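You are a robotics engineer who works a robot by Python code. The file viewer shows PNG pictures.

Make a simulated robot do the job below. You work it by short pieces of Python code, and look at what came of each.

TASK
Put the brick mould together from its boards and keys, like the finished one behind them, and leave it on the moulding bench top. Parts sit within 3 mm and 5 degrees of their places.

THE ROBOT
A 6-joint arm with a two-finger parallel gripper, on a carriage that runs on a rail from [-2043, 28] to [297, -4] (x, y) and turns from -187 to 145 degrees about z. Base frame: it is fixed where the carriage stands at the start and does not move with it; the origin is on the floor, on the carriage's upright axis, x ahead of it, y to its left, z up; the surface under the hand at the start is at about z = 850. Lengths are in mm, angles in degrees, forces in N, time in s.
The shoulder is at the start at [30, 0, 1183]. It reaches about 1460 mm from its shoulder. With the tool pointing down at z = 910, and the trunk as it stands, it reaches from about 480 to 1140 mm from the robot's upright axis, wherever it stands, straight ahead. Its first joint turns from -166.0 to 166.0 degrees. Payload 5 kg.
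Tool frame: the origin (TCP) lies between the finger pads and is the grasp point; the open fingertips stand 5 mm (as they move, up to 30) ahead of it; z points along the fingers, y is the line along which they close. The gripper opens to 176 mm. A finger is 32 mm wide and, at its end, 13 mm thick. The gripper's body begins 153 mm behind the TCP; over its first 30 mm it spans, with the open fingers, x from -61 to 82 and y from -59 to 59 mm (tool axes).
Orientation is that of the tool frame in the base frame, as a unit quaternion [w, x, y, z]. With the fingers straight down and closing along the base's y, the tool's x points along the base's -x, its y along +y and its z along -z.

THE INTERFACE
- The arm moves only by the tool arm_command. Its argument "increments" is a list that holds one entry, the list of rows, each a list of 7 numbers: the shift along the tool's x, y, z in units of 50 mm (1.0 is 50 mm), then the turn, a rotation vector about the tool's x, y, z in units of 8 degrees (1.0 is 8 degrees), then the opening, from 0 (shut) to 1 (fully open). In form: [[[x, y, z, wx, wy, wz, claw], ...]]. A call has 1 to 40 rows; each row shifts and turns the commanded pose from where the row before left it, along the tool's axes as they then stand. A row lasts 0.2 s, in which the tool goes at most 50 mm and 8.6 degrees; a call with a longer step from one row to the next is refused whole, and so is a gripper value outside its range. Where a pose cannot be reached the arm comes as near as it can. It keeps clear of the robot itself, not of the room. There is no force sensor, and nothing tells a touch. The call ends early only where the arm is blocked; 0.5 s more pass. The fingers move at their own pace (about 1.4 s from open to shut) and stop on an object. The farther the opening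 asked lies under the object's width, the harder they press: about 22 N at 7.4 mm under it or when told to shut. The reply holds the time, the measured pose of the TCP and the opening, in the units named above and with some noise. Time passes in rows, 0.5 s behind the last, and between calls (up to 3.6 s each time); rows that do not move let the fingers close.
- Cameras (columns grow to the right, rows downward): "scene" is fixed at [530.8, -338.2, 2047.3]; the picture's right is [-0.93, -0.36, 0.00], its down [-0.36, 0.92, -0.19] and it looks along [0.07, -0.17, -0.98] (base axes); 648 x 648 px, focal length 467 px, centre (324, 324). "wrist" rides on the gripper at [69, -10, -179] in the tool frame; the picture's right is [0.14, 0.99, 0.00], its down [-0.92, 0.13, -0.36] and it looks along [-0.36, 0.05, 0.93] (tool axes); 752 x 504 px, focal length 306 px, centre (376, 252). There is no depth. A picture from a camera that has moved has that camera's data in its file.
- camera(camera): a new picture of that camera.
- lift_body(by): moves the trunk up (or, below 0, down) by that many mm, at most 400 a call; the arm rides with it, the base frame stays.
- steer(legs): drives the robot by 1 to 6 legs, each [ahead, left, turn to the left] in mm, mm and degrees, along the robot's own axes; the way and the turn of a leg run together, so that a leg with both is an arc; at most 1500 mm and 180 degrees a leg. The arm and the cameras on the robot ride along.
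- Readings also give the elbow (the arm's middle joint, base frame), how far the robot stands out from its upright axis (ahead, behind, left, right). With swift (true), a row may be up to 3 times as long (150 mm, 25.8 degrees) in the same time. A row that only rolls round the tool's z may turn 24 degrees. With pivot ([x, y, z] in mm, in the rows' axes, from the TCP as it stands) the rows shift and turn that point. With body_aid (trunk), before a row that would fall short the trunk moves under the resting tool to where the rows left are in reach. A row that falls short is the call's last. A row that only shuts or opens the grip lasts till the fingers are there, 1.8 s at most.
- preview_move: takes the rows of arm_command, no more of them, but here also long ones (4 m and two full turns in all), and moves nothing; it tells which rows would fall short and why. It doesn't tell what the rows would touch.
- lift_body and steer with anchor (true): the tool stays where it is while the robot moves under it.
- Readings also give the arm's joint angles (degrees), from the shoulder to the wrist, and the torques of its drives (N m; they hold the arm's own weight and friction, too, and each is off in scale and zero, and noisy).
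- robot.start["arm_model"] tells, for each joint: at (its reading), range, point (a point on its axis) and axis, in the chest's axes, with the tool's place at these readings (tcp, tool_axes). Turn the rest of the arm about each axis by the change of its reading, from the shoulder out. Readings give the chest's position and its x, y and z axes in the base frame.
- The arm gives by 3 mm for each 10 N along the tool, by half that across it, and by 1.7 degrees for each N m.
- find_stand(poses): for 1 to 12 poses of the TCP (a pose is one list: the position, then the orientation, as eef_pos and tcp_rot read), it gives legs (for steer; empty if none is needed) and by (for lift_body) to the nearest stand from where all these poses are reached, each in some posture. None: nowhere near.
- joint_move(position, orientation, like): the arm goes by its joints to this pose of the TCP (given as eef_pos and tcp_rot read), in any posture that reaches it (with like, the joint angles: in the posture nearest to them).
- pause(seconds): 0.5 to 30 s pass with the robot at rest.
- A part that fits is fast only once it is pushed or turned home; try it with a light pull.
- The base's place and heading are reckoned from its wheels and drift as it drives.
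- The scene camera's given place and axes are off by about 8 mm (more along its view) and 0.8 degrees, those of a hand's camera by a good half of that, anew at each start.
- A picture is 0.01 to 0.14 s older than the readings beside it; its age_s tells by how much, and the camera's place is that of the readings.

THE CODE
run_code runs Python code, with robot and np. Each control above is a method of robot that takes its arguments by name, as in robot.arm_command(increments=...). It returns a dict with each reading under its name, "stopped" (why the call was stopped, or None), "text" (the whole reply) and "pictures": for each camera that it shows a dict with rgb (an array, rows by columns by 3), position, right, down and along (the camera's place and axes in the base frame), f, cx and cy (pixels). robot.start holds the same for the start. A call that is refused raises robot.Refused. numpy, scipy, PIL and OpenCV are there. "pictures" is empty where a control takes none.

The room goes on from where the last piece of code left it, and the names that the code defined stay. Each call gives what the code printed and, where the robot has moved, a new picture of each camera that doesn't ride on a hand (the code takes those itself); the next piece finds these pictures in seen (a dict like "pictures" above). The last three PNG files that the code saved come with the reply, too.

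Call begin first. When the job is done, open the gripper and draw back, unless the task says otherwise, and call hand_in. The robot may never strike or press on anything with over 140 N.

Request:
begin()

```text
The code runs in /workdir/runs/start0.
time: 0.0
eef_pos: [633.6, -437.0, 1123.0]
tcp_rot: [0.001, 0.0, 1.0, 0.0]
gripper_width: 176.0
joint angles: [35.9, 29.4, 0.0, 101.0, 0.0, 49.5, -35.9]
joint torques: [0.54, -58.38, -0.59, -20.65, -0.18, 0.59, -0.12]
elbow: [320.1, -207.3, 1727.1]
trunk travel left (down, up): [-150.0, 200.0]
robot x, y, heading: [-1.9, 2.2, 0.0]
stands out: [705.0, 2275.0, 331.0, 558.0]
chest position: [-0.6, -0.3, 1182.5]
chest axes: [[1.0, 0.0, 0.0], [0.0, 1.0, 0.0], [0.0, 0.0, 1.0]]
at 0 s; pictures: scene
```

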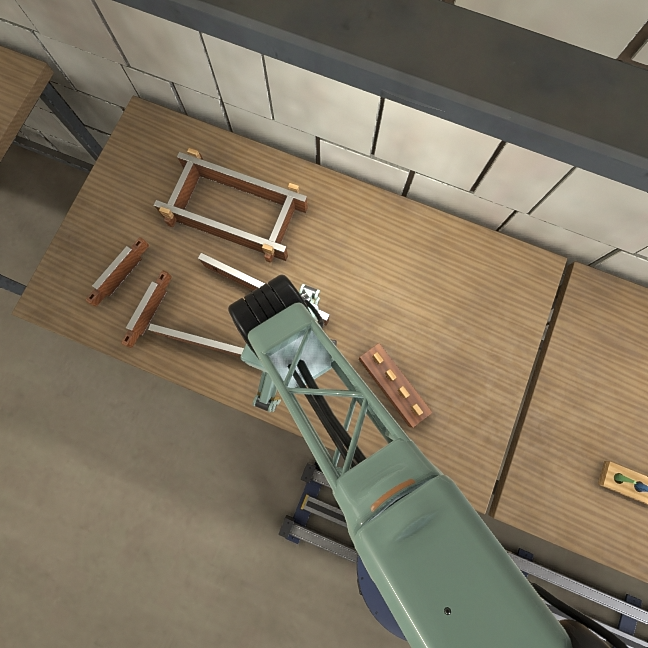

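```python
import json
from PIL import Image
for k,v in robot.start.items():
    if k!='pictures': print(k, v)
print({k:{a:b for a,b in v.items() if a!='rgb'} for k,v in robot.start['pictures'].items()})
r=robot.camera(camera='wrist')
print({k:{a:b for a,b in v.items() if a!='rgb'} for k,v in r['pictures'].items()})
print(r['text'])
Image.fromarray(r['pictures']['wrist']['rgb']).resize((1504,1008),Image.LANCZOS).save('w.png')
Image.fromarray(robot.start['pictures']['scene']['rgb']).crop((50,100,450,450)).resize((1400,1225),Image.LANCZOS).save('s.png')
```

```text
stopped None
text time: 0.0
eef_pos: [633.6, -437.0, 1123.0]
tcp_rot: [0.001, 0.0, 1.0, 0.0]
gripper_width: 176.0
joint angles: [35.9, 29.4, 0.0, 101.0, 0.0, 49.5, -35.9]
joint torques: [0.54, -58.38, -0.59, -20.65, -0.18, 0.59, -0.12]
elbow: [320.1, -207.3, 1727.1]
trunk travel left (down, up): [-150.0, 200.0]
robot x, y, heading: [-1.9, 2.2, 0.0]
stands out: [705.0, 2275.0, 331.0, 558.0]
chest position: [-0.6, -0.3, 1182.5]
chest axes: [[1.0, 0.0, 0.0], [0.0, 1.0, 0.0], [0.0, 0.0, 1.0]]
time 0.0
eef_pos [633.6, -437.0, 1123.0]
tcp_rot [0.001, 0.0, 1.0, 0.0]
gripper_width 176.0
joint angles [35.9, 29.4, 0.0, 101.0, 0.0, 49.5, -35.9]
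joint torques [0.54, -58.38, -0.59, -20.65, -0.18, 0.59, -0.12]
elbow [320.1, -207.3, 1727.1]
trunk travel left (down, up) [-150.0, 200.0]
robot x, y, heading [-1.9, 2.2, 0.0]
stands out [705.0, 2275.0, 331.0, 558.0]
chest position [-0.6, -0.3, 1182.5]
chest axes [[1.0, 0.0, 0.0], [0.0, 1.0, 0.0], [0.0, 0.0, 1.0]]
arm_model {'at': [35.94, 29.45, 0.0, 101.02, 0.0, 49.53, -35.94], 'range': [[-164.0, 164.0], [-84.0, 118.0], [0.0, 0.0], [2.0, 147.0], [-164.0, 164.0], [-115.0, 115.0], [-172.0, 172.0]], 'point': [[30.0, 0.0, -178.0], [30.0, 0.0, 0.0], [107.6, -56.2, 169.7], [320.3, -210.5, 543.5], [436.6, -294.9, 480.1], [633.7, -437.7, 272.5], [633.7, -437.7, 202.5]], 'axis': [[0.0, 0.0, -1.0], [0.587, 0.8096, 0.0], [0.0, 0.0, 0.0], [0.587, 0.8096, 0.0], [0.6159, -0.4466, -0.649], [0.587, 0.8096, 0.0], [0.0, 0.0, -1.0]], 'slides': [False, False, False, False, False, False, False], 'tcp': [633.7, -437.7, -60.5], 'tool_axes': [[-1.0, 0.0, 0.0], [0.0, 1.0, 0.0], [0.0, 0.0, -1.0]]}
{'scene': {'position': array([ 530.8, -338.2, 2047.3]), 'right': array([-0.9323, -0.3617,  0.    ]), 'down': array([-0.3554,  0.9161, -0.1858]), 'along': array([ 0.0672, -0.1732, -0.9826]), 'f': 467.1, 'cx': 324.0, 'cy': 324.0, 'age_s': 0.083}, 'wrist': {'position': array([ 564.2, -446.8, 1303.3]), 'right': array([-1.388e-01,  9.903e-01, -3.000e-04]), 'down': array([0.9233, 0.1296, 0.3616]), 'along': array([ 0.3581,  0.0499, -0.9323]), 'f': 305.6, 'cx': 376.0, 'cy': 252.0, 'age_s': 0.075}}
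{'wrist': {'position': array([ 564.2, -446.8, 1303.3]), 'right': array([-1.388e-01,  9.903e-01, -3.000e-04]), 'down': array([0.9233, 0.1296, 0.3616]), 'along': array([ 0.3581,  0.0499, -0.9323]), 'f': 305.6, 'cx': 376.0, 'cy': 252.0, 'age_s': 0.075}}
taken
at 0 s; pictures: w.png, s.png
```

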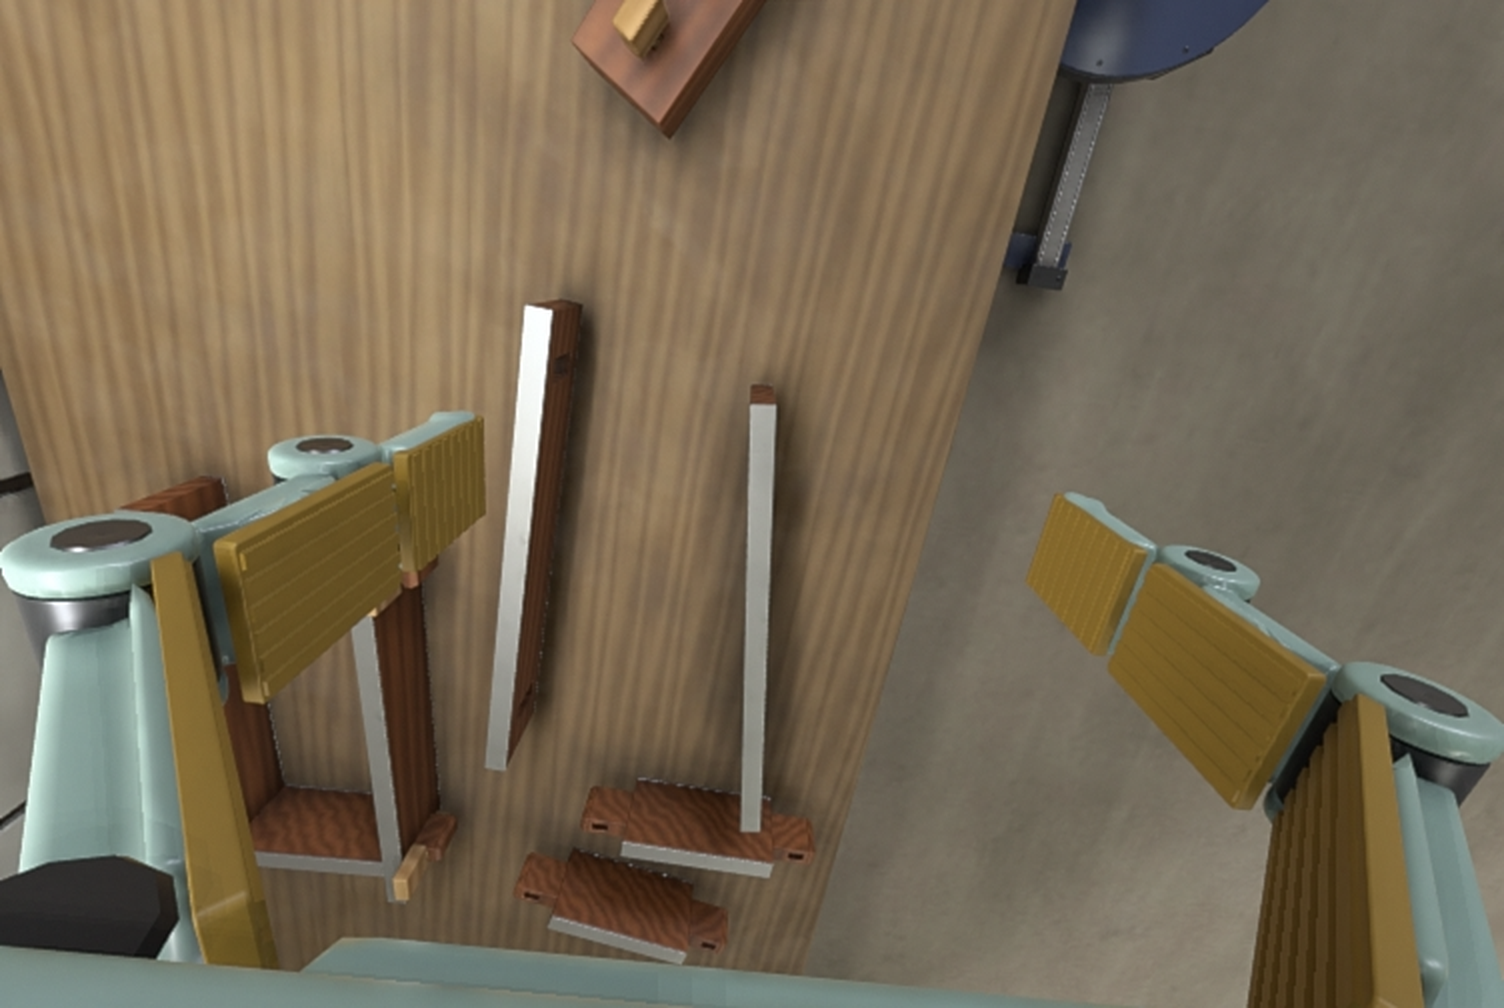

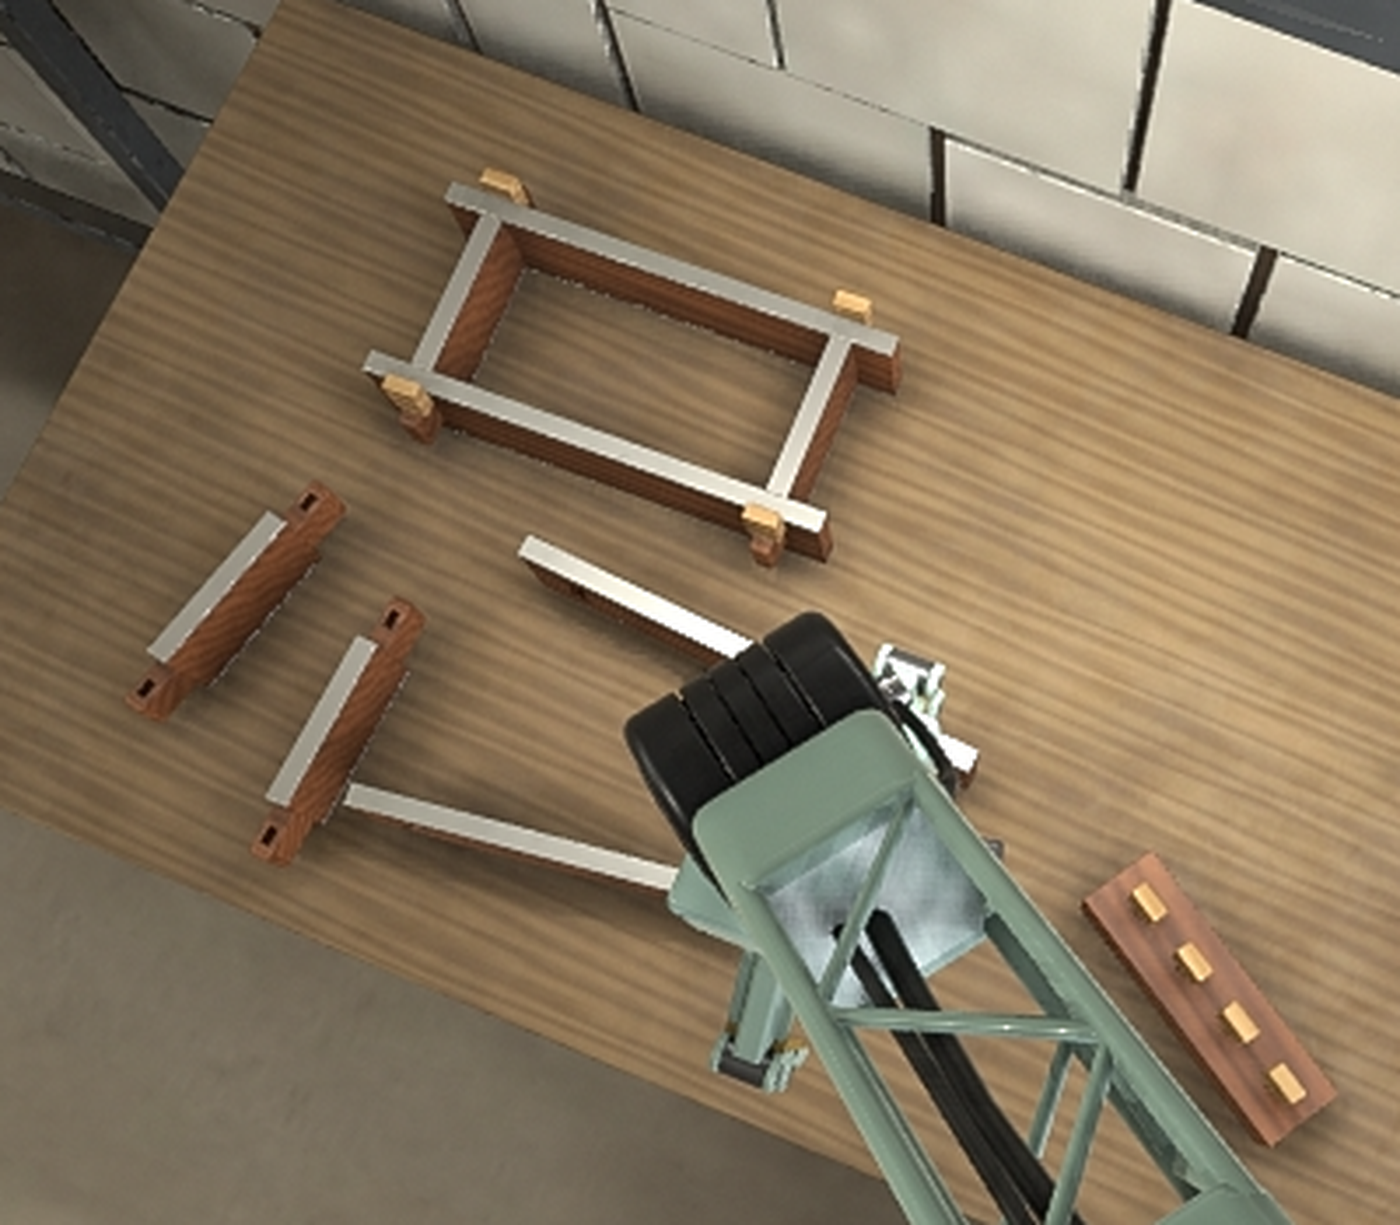

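```python
import cv2, pickle
from scipy.spatial.transform import Rotation as Ro
np.set_printoptions(precision=2, suppress=True, linewidth=150)
def q2R(q): return Ro.from_quat([q[1],q[2],q[3],q[0]]).as_matrix()
def R2q(R):
    x,y,z,w=Ro.from_matrix(R).as_quat(); return [float(w),float(x),float(y),float(z)]
def ray(p,u,v):
    d=np.array(p['along'])+np.array(p['right'])*(u-p['cx'])/p['f']+np.array(p['down'])*(v-p['cy'])/p['f']
    return np.array(p['position'],float), d/np.linalg.norm(d)
def hit(p,u,v,z):
    o,d=ray(p,u,v); return o+d*(z-o[2])/d[2]
def proj(p,X):
    X=np.asarray(X,float)-p['position']
    zz=X@p['along']
    return np.stack([p['cx']+p['f']*(X@p['right'])/zz, p['cy']+p['f']*(X@p['down'])/zz],-1)
def tri(obs):
    A=np.zeros((3,3));b=np.zeros(3)
    for p,u,v in obs:
        o,d=ray(p,u,v);M=np.eye(3)-np.outer(d,d);A+=M;b+=M@o
    X=np.linalg.solve(A,b)
    return X,[float(np.linalg.norm(proj(p,X)-[u,v])) for p,u,v in obs]
S0=robot.start['pictures']['scene']; W0=r['pictures']['wrist']
def s(u,v): return (50+u/3.5,100+v/3.5)
for nm,a,b in [('L1 far end',s(527,545),(497/2,768/2)),('L2 far',s(348,794),(751/2,830/2)),('E1 a',s(367,640),(623/2,848/2)),('E1 b',s(277,799),(771/2,871/2)),('E2 a',s(275,517),(551/2,924/2)),('L1 near',s(973,757),(538/2,307/2))]:
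    print(nm,tri([(S0,*a),(W0,*b)]))
for nm,a in [('model',s(450,195)),('model',s(895,345)),('model',s(822,520)),('model',s(368,362)),('key1',s(1148,902)),('key4',s(1286,1083))]:
    print(nm,hit(S0,*a,920))
for a in [(133,97),(15,315),(567,260),(488,512)]: print('table',hit(S0,*a,850))
```

```text
L1 far end (array([ 957.57, -590.29,  929.24]), [1.8317642750301846, 3.0331211380140632])
L2 far (array([1007.96, -380.45,  915.79]), [2.083988254012902, 3.0295603088051215])
E1 a (array([1039.72, -486.8 ,  920.54]), [2.0860552452175747, 3.1047777907840626])
E1 b (array([1051.68, -357.85,  918.02]), [1.5691186257122913, 2.218696145601574])
E2 a (array([1137.91, -545.14,  925.17]), [1.903918613388819, 2.7528450436760914])
L1 near (array([ 597.76, -542.86, 1003.61]), [1.088437037795802, 2.8132830876612616])
model [1128.53 -819.13  920.  ]
model [ 771.48 -827.74  920.  ]
model [ 770.7  -682.36  920.  ]
model [1129.   -674.61  920.  ]
key1 [ 455.84 -506.72  920.  ]
key4 [ 326.45 -424.7   920.  ]
table [1364.25 -969.52  850.  ]
table [1375.61 -278.98  850.  ]
table [  69.07 -947.25  850.  ]
table [  74.27 -260.61  850.  ]
at 0 s; pictures: none, as the robot has not moved
```

```python
P=[];Q=[]
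for i in range(6):
    r=robot.pause(seconds=0.5); P.append(r['eef_pos']);Q.append(r['tcp_rot'])
    print(r['eef_pos'],r['tcp_rot'],r['joint angles'],r['joint torques'],r['chest position'],r['robot x, y, heading'],r['gripper_width'])
print(r.keys())
print(robot.find_stand(poses=[[1150,-480,930,0,0,1,0],[326,-425,950,0,0,1,0]]))
```

```text
[633.6, -437.1, 1123.1] [0.001, 0.0, 1.0, 0.0] [35.9, 29.4, 0.0, 101.0, 0.0, 49.5, -35.9] [0.26, -58.68, -1.54, -20.54, -0.36, 0.28, -0.04] [-0.6, -0.3, 1182.5] [-1.9, 2.2, 0.0] 176.0
[633.6, -437.0, 1123.0] [0.001, 0.0, 1.0, 0.0] [35.9, 29.4, 0.0, 101.0, 0.0, 49.5, -35.9] [1.69, -59.5, -0.96, -21.28, -0.3, 0.48, -0.16] [-0.6, -0.3, 1182.5] [-1.9, 2.2, 0.0] 176.0
[633.6, -437.0, 1123.0] [0.001, 0.0, 1.0, 0.0] [35.9, 29.4, 0.0, 101.0, 0.0, 49.5, -35.9] [0.83, -58.75, -0.49, -20.85, -0.19, 0.49, -0.1] [-0.6, -0.3, 1182.5] [-1.9, 2.2, 0.0] 176.0
[633.6, -437.0, 1123.0] [0.001, 0.0, 1.0, 0.0] [35.9, 29.4, 0.0, 101.0, 0.0, 49.5, -35.9] [1.35, -60.09, -0.19, -20.34, -0.15, 0.25, 0.0] [-0.6, -0.3, 1182.5] [-1.9, 2.2, 0.0] 176.0
[633.6, -437.0, 1123.0] [0.001, 0.0, 1.0, 0.0] [35.9, 29.4, 0.0, 101.0, 0.0, 49.5, -35.9] [2.71, -59.93, 0.05, -21.27, -0.3, 0.56, 0.19] [-0.6, -0.3, 1182.5] [-1.9, 2.2, 0.0] 176.0
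[633.6, -437.0, 1123.0] [0.001, 0.0, 1.0, 0.0] [35.9, 29.4, 0.0, 101.0, 0.0, 49.5, -35.9] [-0.13, -58.87, -1.39, -20.03, -0.21, 0.59, -0.1] [-0.6, -0.3, 1182.5] [-1.9, 2.2, 0.0] 176.0
dict_keys(['stopped', 'text', 'time', 'eef_pos', 'tcp_rot', 'gripper_width', 'joint angles', 'joint torques', 'elbow', 'trunk travel left (down, up)', 'robot x, y, heading', 'stands out', 'chest position', 'chest axes', 'pictures'])
{'stopped': None, 'text': 'legs: [[293.0, -4.0, 0.0]]\nby: -100.0', 'legs': [[293.0, -4.0, 0.0]], 'by': -100.0, 'pictures': {}}
at 3 s; pictures: scene
```

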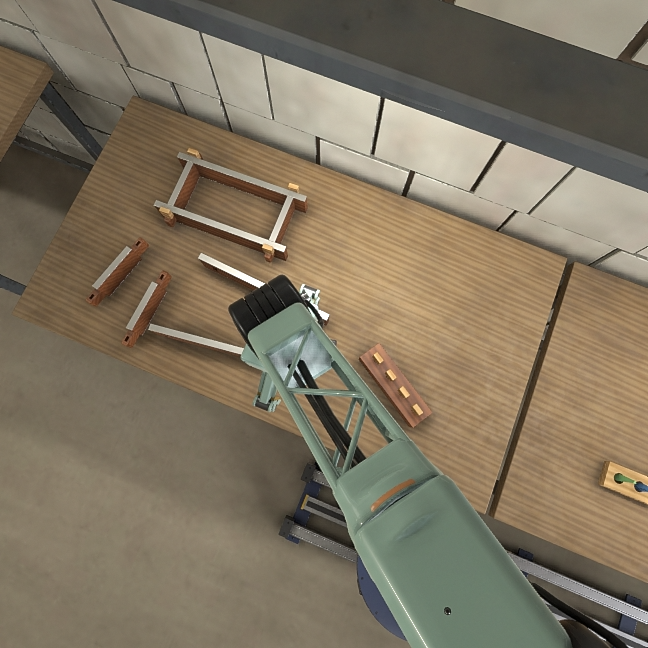

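```python
for z in (1200,1400,1600,1800): print(z,hit(S0,400,105,z),hit(S0,500,22,z))
r=robot.steer(legs=[[280,-4,0]])
print(r['text'])
```

```text
1200 [ 608.52 -964.16 1200.  ] [  477.45 -1224.12  1200.  ]
1400 [ 590.17 -816.41 1400.  ] [  490.04 -1015.    1400.  ]
1600 [ 571.83 -668.65 1600.  ] [ 502.64 -805.89 1600.  ]
1800 [ 553.48 -520.9  1800.  ] [ 515.23 -596.77 1800.  ]
time: 5.3
eef_pos: [912.9, -443.7, 1121.6]
tcp_rot: [0.0, 0.002, 1.0, 0.0]
gripper_width: 176.0
joint angles: [35.9, 29.5, 0.0, 101.0, 0.0, 49.6, -35.9]
joint torques: [0.56, -57.95, 0.56, -20.53, -0.37, 0.32, -0.21]
elbow: [601.2, -210.3, 1724.6]
trunk travel left (down, up): [-150.0, 200.0]
robot x, y, heading: [281.1, -3.3, -0.2]
stands out: [705.0, 2554.0, 331.0, 558.0]
chest position: [280.4, -3.9, 1182.6]
chest axes: [[1.0, -0.0028, 0.0], [0.0028, 1.0, -0.0001], [0.0, 0.0001, 1.0]]
at 5 s; pictures: scene
```

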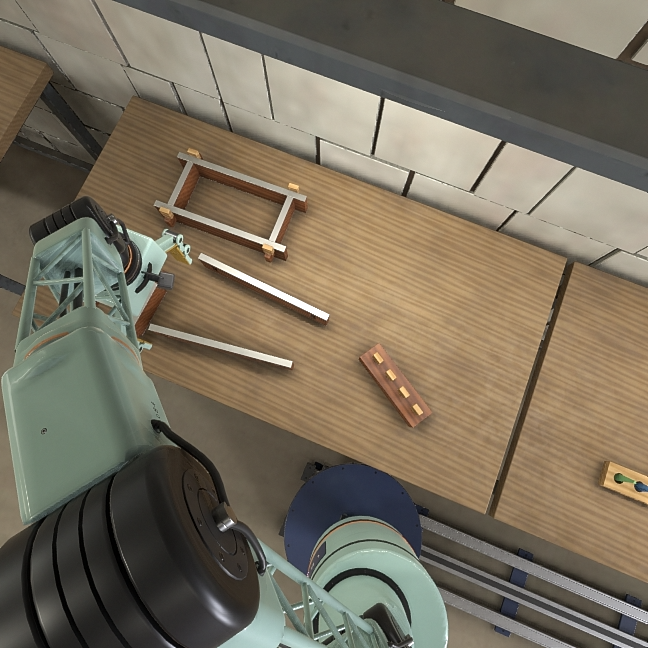

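```python
S1=seen['scene']
LOG=[]
last=r
GRIP=1.0
def Rdown(yaw=0,pitch=0,roll=0):
    # yaw about base z; pitch about tool y; roll about tool x
    R0=np.array([[-1,0,0],[0,1,0],[0,0,-1.]])
    return Ro.from_euler('z',yaw,degrees=True).as_matrix()@R0@Ro.from_euler('y',pitch,degrees=True).as_matrix()@Ro.from_euler('x',roll,degrees=True).as_matrix()
def cur():
    return np.array(last['eef_pos'],float), q2R(last['tcp_rot'])
def mkrows(p0,R0,p1,R1,grip,step=30.,rstep=7.):
    d=np.asarray(p1,float)-p0; rv=Ro.from_matrix(R0.T@R1).as_rotvec()
    n=int(max(1,np.ceil(np.linalg.norm(d)/step-1e-9),np.ceil(np.degrees(np.linalg.norm(rv))/rstep-1e-9)))
    rows=[];R=R0.copy()
    dR=Ro.from_rotvec(rv/n).as_matrix()
    for i in range(n):
        t=R.T@(d/n)/50.
        rows.append([float(x) for x in list(t)+list(np.degrees(rv/n)/8.)+[grip]])
        R=R@dR
    return rows
def send(rows,**kw):
    global last
    for i in range(0,len(rows),40):
        last=robot.arm_command(increments=[rows[i:i+40]],**kw)
        LOG.append({k:v for k,v in last.items() if k!='pictures'})
        if last['stopped']:
            print('STOPPED:',last['stopped']); return False
    return True
def err(p1,R1):
    p,R=cur(); return np.asarray(p1)-p, np.degrees(Ro.from_matrix(R1@R.T).as_rotvec())
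def show():
    p,R=cur()
    print('t',last['time'],'pos',p,'q',last['tcp_rot'],'w',last['gripper_width'],'J',last['joint angles'],'T',last['joint torques'])
def go(p1,R1=None,step=30.,rstep=7.,verbose=True):
    p0,R0=cur()
    if R1 is None: R1=R0
    ok=send(mkrows(p0,R0,p1,R1,GRIP,step,rstep))
    if verbose: print('go',np.asarray(p1),'err',*err(p1,R1))
    return ok
def prev(p1,R1):
    p0,R0=cur()
    return robot.preview_move(increments=[mkrows(p0,R0,p1,R1,GRIP,100,20)])['text']
PICS={}
def snap(name,save=True,scale=2):
    rr=robot.camera(camera='wrist'); p=dict(rr['pictures']['wrist'])
    p['tcp']=cur(); p['width']=last['gripper_width']; p['J']=last['joint angles']
    PICS[name]=p
    if save: Image.fromarray(p['rgb']).resize((752*scale,504*scale),Image.LANCZOS).save(name+'.png')
    return p
print(robot.camera(camera='wrist').keys())
last=robot.pause(seconds=0.5)
snap('a0')
print(prev([960,-480,1050],Rdown()))
go([960,-480,1050],Rdown()); show()
last=robot.pause(seconds=0.5); show()
snap('a1')
```

```text
dict_keys(['stopped', 'text', 'taken', 'pictures'])
every row is in reach
go [ 960 -480 1050] err [-1.1  2.1  0.4] [-0.34 -0.46  0.23]
t 7.1 pos [ 961.1 -482.1 1049.6] q [-0.004, 0.002, 1.0, 0.003] w 176.0 J [36.1, 37.9, 0.0, 94.8, 0.0, 47.7, -36.2] T [0.74, -63.47, 0.53, -20.06, -0.37, 0.64, 0.06]
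t 7.6 pos [ 961.2 -482.2 1049.1] q [0.0, 0.002, 1.0, 0.0] w 176.0 J [36.1, 37.8, 0.0, 95.2, 0.0, 47.0, -36.1] T [0.6, -66.62, -0.4, -19.1, -0.09, 0.3, -0.17]
at 8 s; pictures: scene, a0.png, a1.png
```

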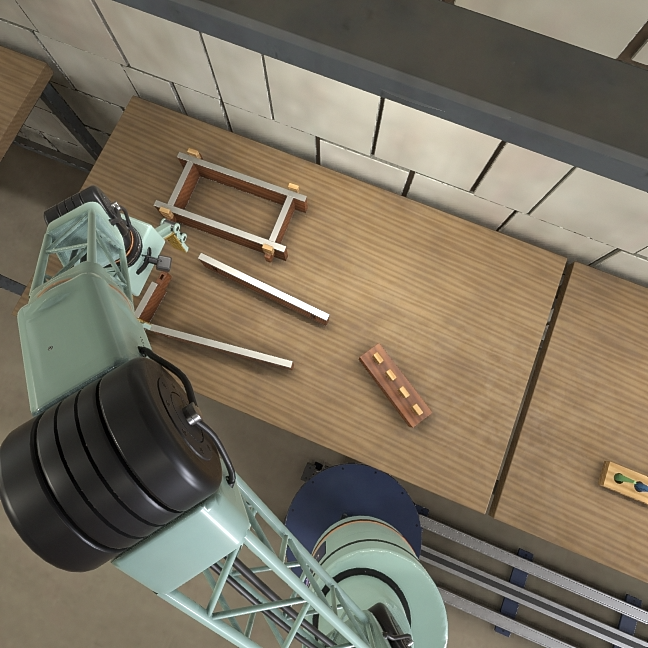

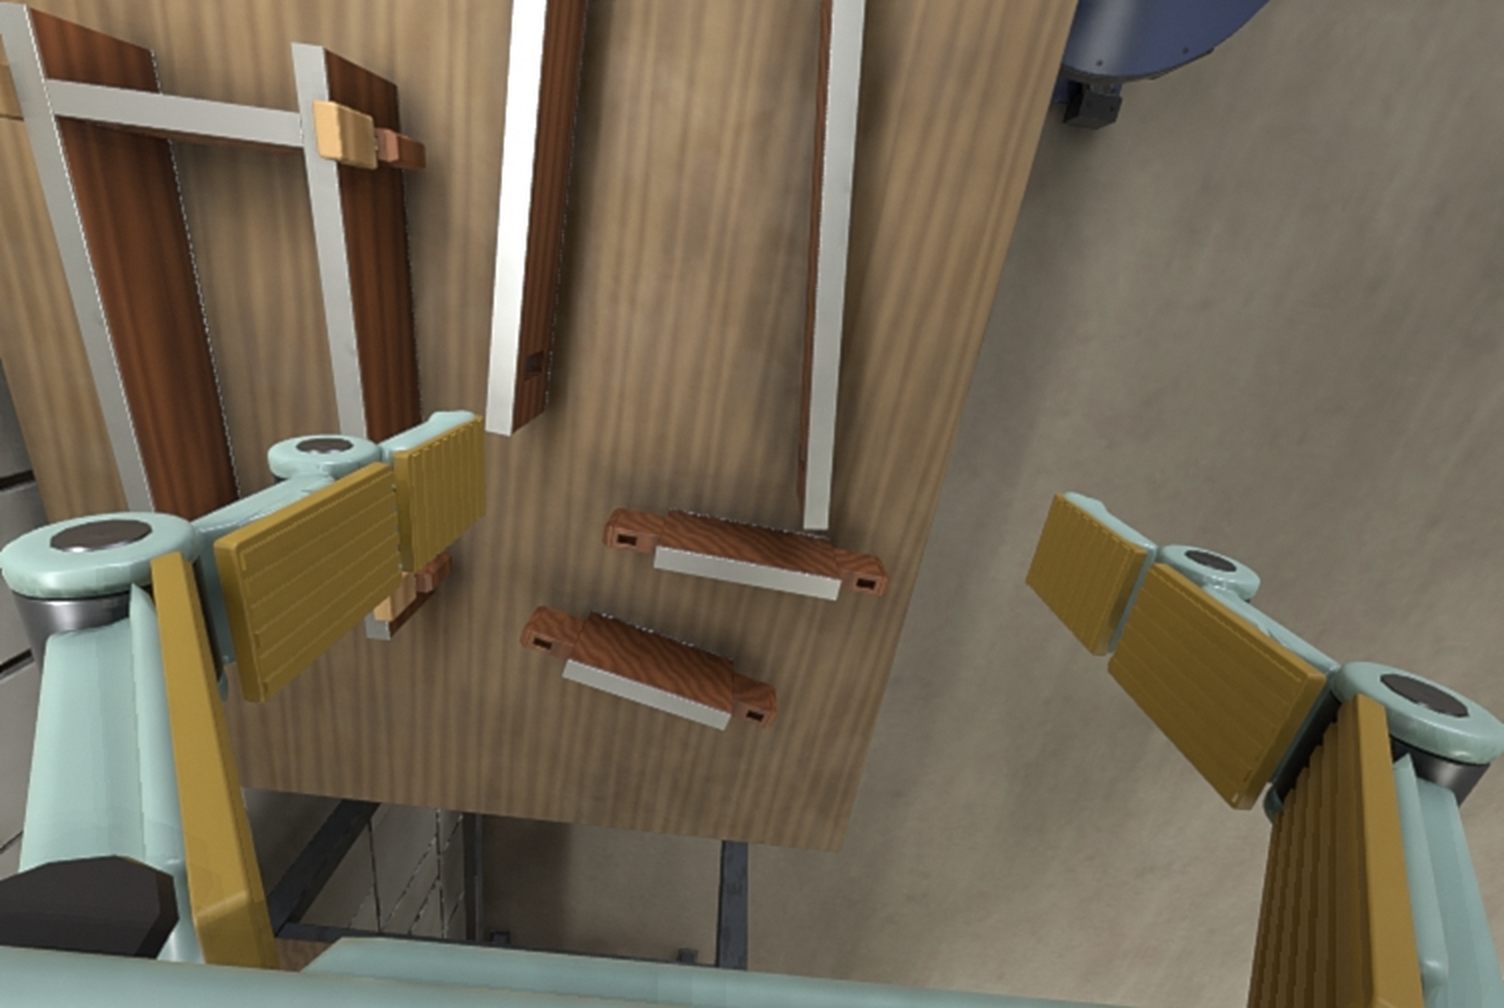

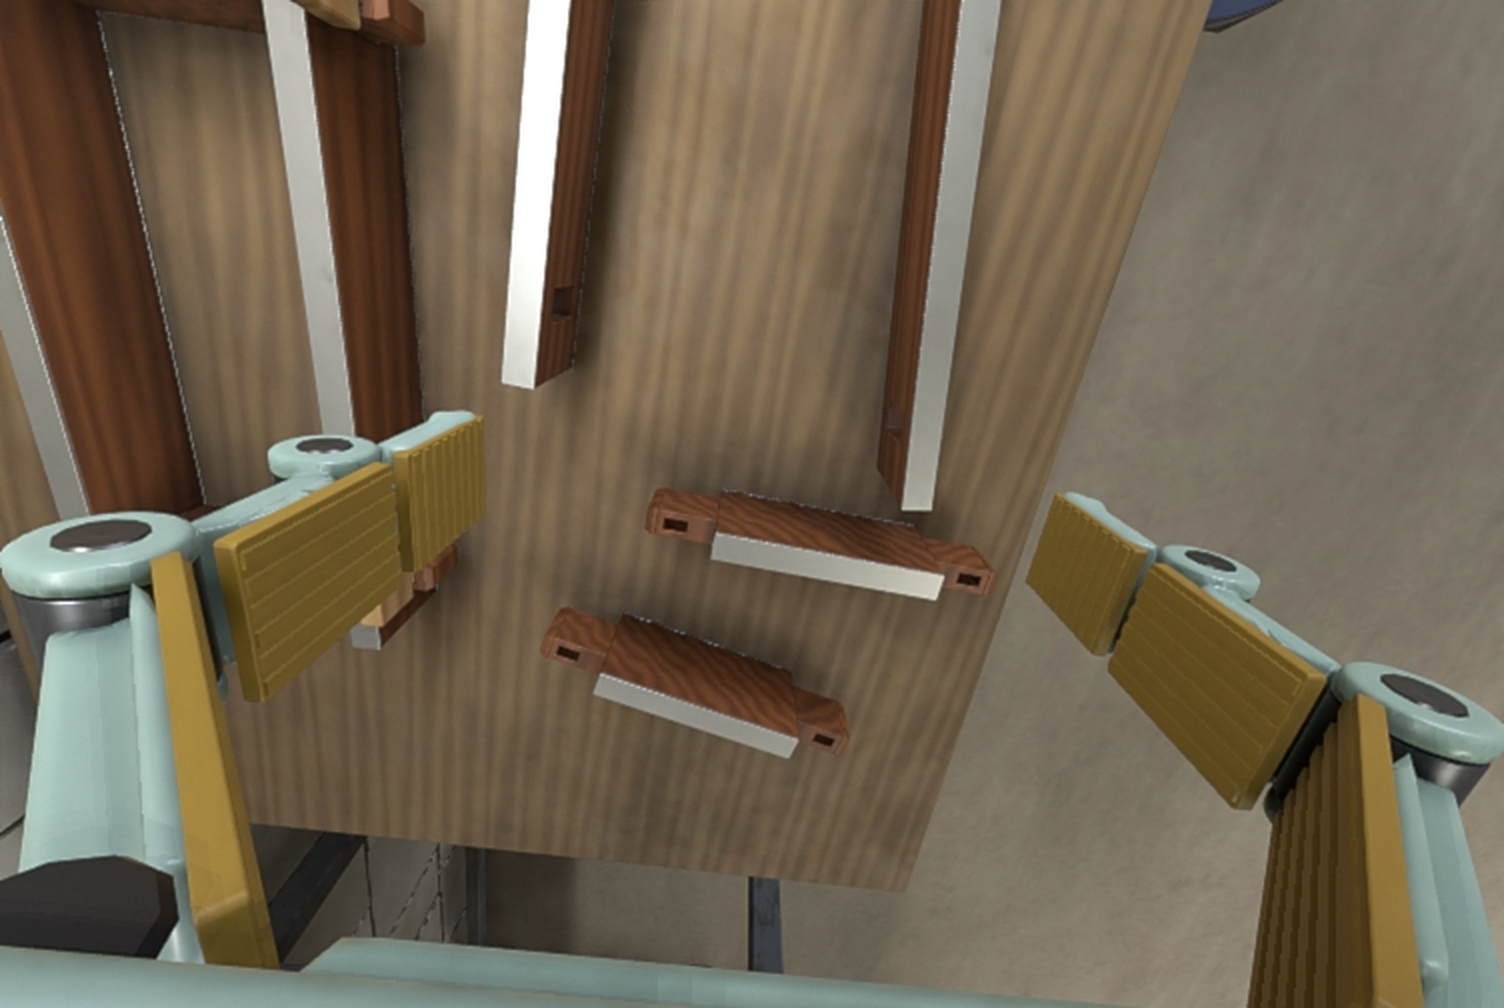

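```python
def settle(t=0.5):
    global last
    last=robot.pause(seconds=t)
def goto(p1,R1=None,step=30.,rstep=7.,tol=0.4,it=2,verbose=True):
    if R1 is None: R1=cur()[1]
    ok=go(p1,R1,step,rstep,False); settle()
    for i in range(it):
        e,er=err(p1,R1)
        if not ok or (np.linalg.norm(e)<tol and np.linalg.norm(er)<0.15): break
        if np.linalg.norm(e)>8: print('large error'); break
        ok=go(p1,R1,step,rstep,False); settle()
    if verbose: print('goto',np.asarray(p1),'err',*err(p1,R1),'J',last['joint angles'])
    return ok
for nm,p,R in [('a2',[1060,-470,1020],Rdown(-45)),('a3',[1060,-450,1020],Rdown(-90)),('a4',[1000,-480,1040],Rdown(-140)),('a5',[900,-480,1040],Rdown(-180))]:
    t=prev(p,R)
    if 'every row' not in t: print(nm,t); continue
    go(p,R); settle(1.0); show(); print(*err(p,R)); snap(nm)
```

```text
go [1060 -470 1020] err [ 1.3 -1.7  0.5] [ 0.09  0.21 -0.23]
t 11.0 pos [1058.8 -468.2 1019.4] q [0.002, 0.381, 0.925, 0.0] w 176.0 J [31.7, 44.4, 0.0, 85.0, 0.1, 50.4, 12.8] T [1.38, -72.19, 0.23, -19.18, -0.17, 0.53, -0.06]
[ 1.2 -1.8  0.6] [ 0.09  0.21 -0.23]
go [1060 -450 1020] err [ 1.3 -0.6 -1.6] [ 0.   -0.32  0.32]
t 13.9 pos [1058.7 -449.5 1021.6] q [-0.002, 0.708, 0.707, -0.002] w 176.0 J [30.6, 43.8, 0.0, 86.0, -0.1, 50.5, 59.4] T [1.55, -72.41, -1.34, -21.67, -0.22, 0.39, -0.07]
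[ 1.3 -0.5 -1.6] [ 0.   -0.32  0.08]
go [1000 -480 1040] err [-0.9  0.9 -0.1] [ 0.11  0.04 -0.13]
t 17.1 pos [1000.9 -480.6 1040.1] q [0.001, 0.939, 0.343, 0.0] w 176.0 J [34.4, 40.4, 0.0, 90.7, 0.0, 48.9, 105.3] T [0.81, -69.52, -0.29, -20.04, -0.21, 0.41, -0.12]
[-0.9  0.6 -0.1] [ 0.11  0.04 -0.13]
go [ 900 -480 1040] err [ 1.2 -0.4 -0.8] [-0.11  0.11  0.  ]
t 19.9 pos [ 898.8 -479.4 1040.8] q [-0.002, 1.0, 0.001, -0.001] w 176.0 J [38.8, 34.8, 0.0, 102.8, 0.1, 42.5, 140.9] T [0.95, -62.49, -0.51, -17.75, -0.18, 0.42, 0.02]
[ 1.2 -0.6 -0.8] [-0.23 -0.11 -0.11]
at 20 s; pictures: scene, a3.png, a4.png, a5.png
```

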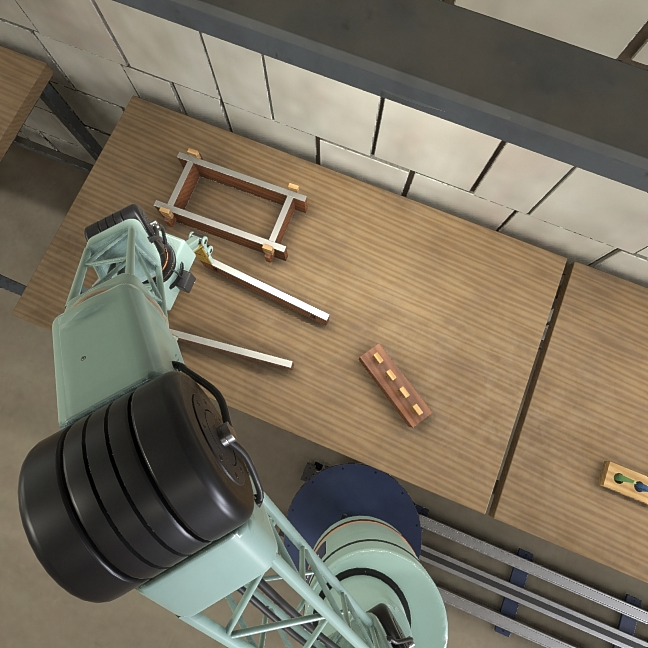

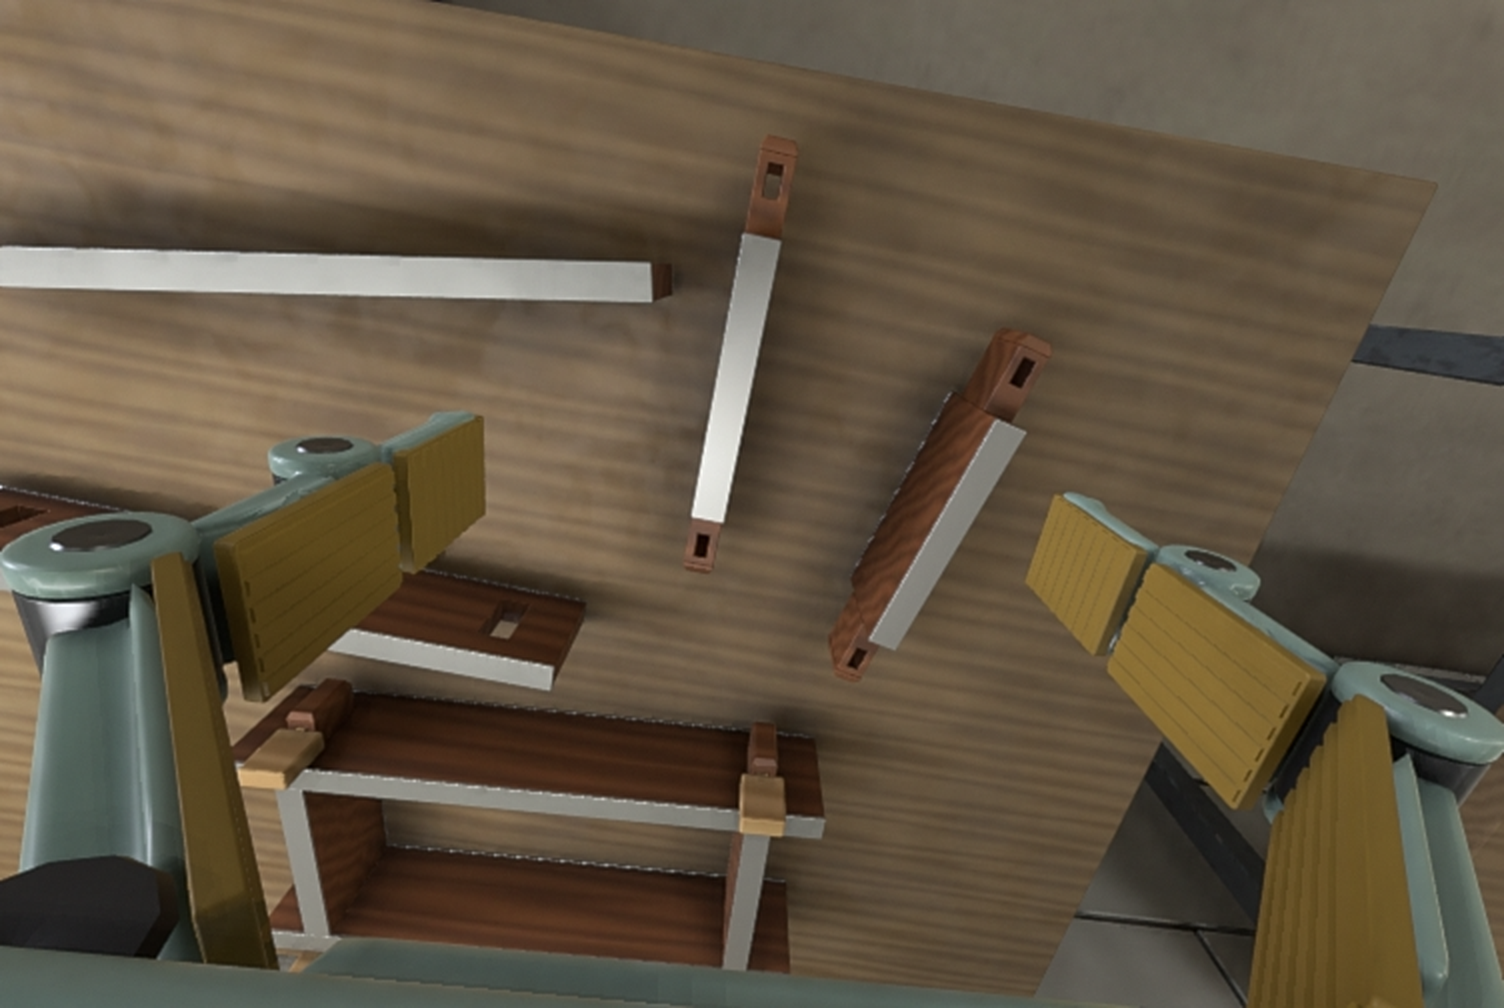

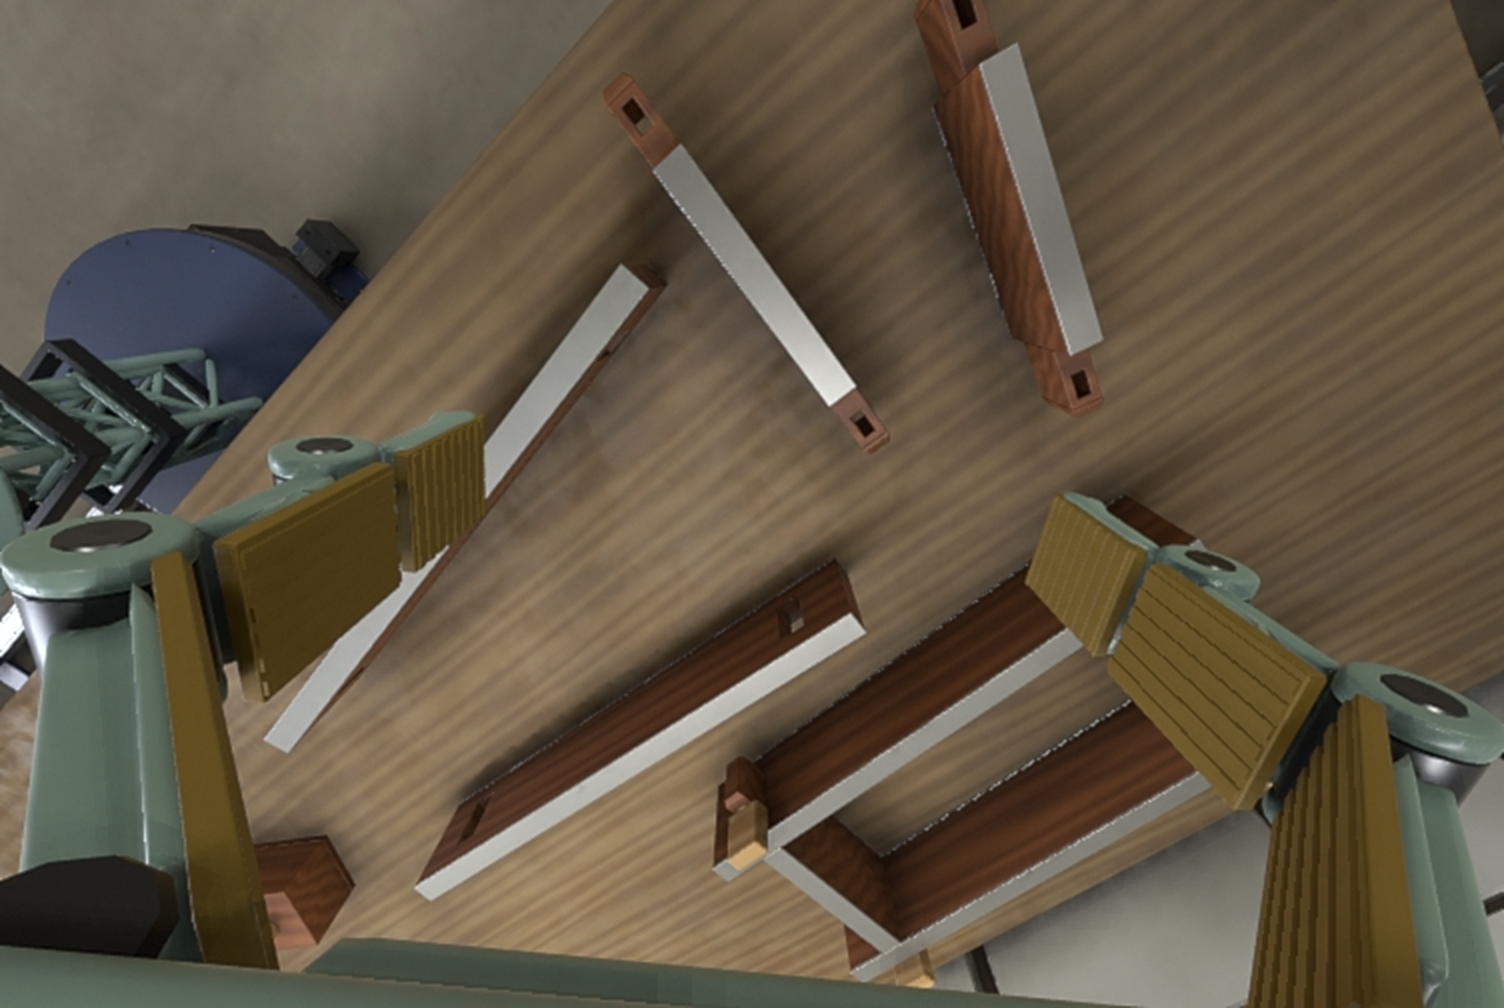

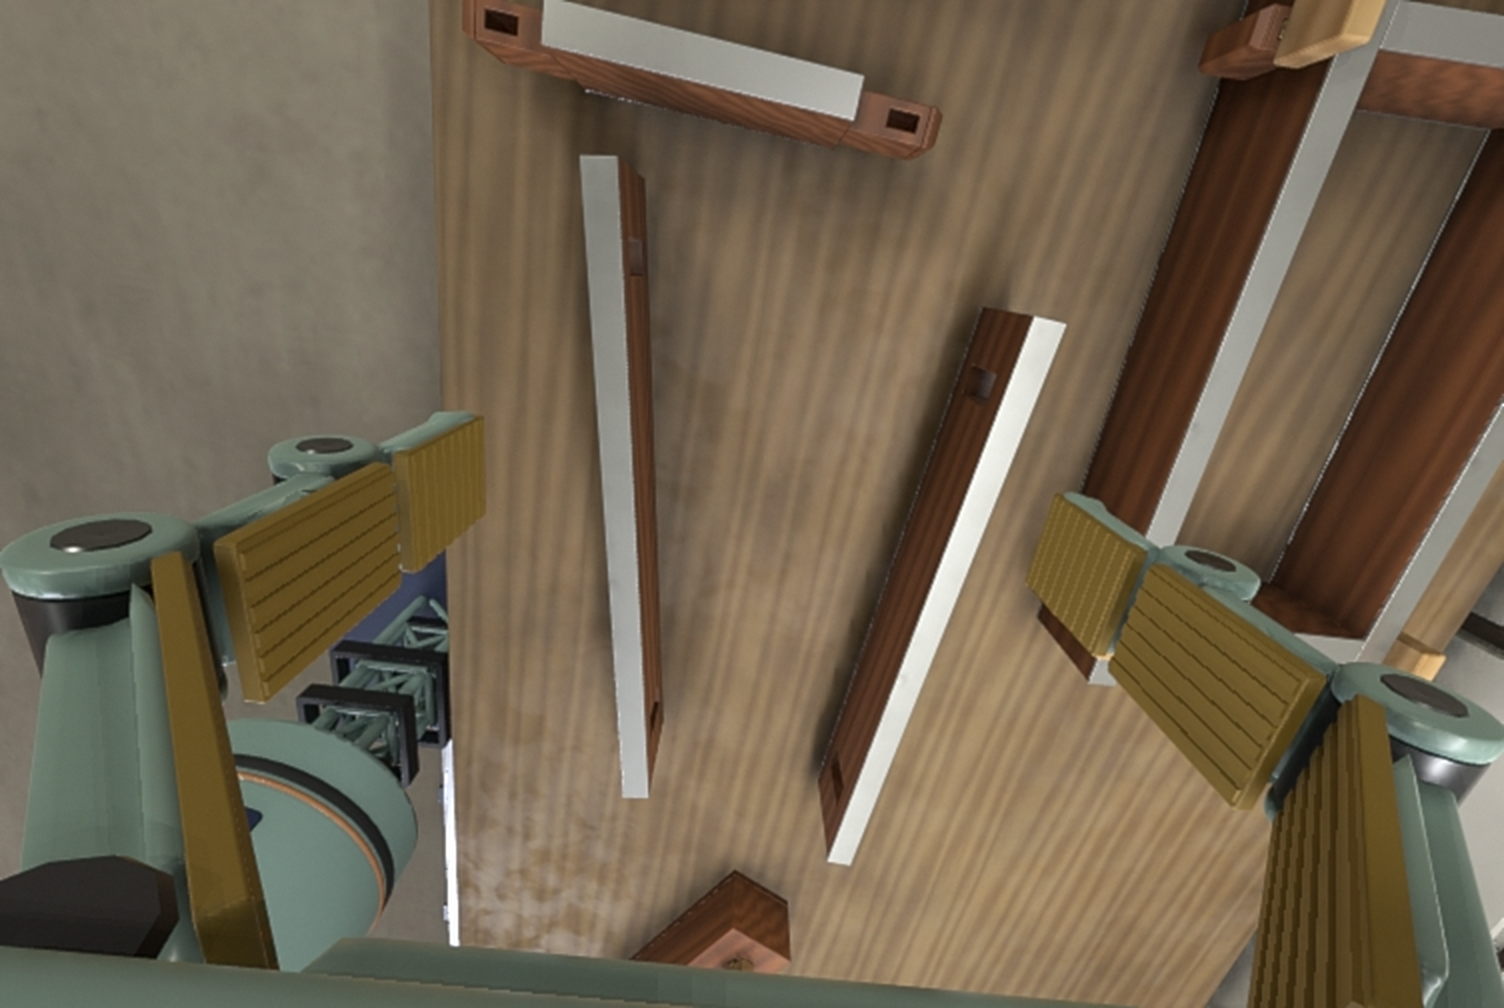

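```python
for nm,p,R in [('a6',[800,-450,1030],Rdown(-135,0,15)),('a7',[800,-430,1000],Rdown(-90,-30)),('a8',[930,-560,1010],Rdown(-90,-30))]:
    t=prev(p,R)
    if 'every row' not in t: print(nm,t); continue
    go(p,R); settle(1.0); show(); snap(nm)
```

```text
go [ 800 -450 1030] err [-0.5  0.3  1.4] [-0.09  0.44  0.14]
t 22.8 pos [ 800.7 -450.1 1028.7] q [-0.121, 0.917, 0.377, -0.05] w 176.0 J [42.5, 35.6, 0.0, 104.9, 1.0, 54.5, 92.0] T [0.34, -62.75, -0.58, -17.75, -0.17, 1.08, 0.09]
go [ 800 -430 1000] err [-0.8 -0.5 -1.6] [ 0.25  0.21 -0.14]
t 26.2 pos [ 800.8 -429.7 1001.7] q [0.185, 0.682, 0.683, -0.183] w 176.0 J [27.7, 30.2, 0.0, 131.9, -85.0, 26.3, 142.8] T [1.09, -50.88, -1.08, -11.69, -0.57, 1.76, 0.08]
go [ 930 -560 1010] err [ 4.2 -3.7  2.9] [ 0.08  0.04 -0.18]
t 29.1 pos [ 925.4 -557.2 1007.7] q [0.182, 0.683, 0.683, -0.183] w 176.0 J [32.0, 37.9, 0.0, 109.3, -59.7, 29.3, 110.2] T [0.99, -65.43, 0.25, -18.55, -1.01, 1.01, -0.04]
at 29 s; pictures: scene, a6.png, a7.png, a8.png
```

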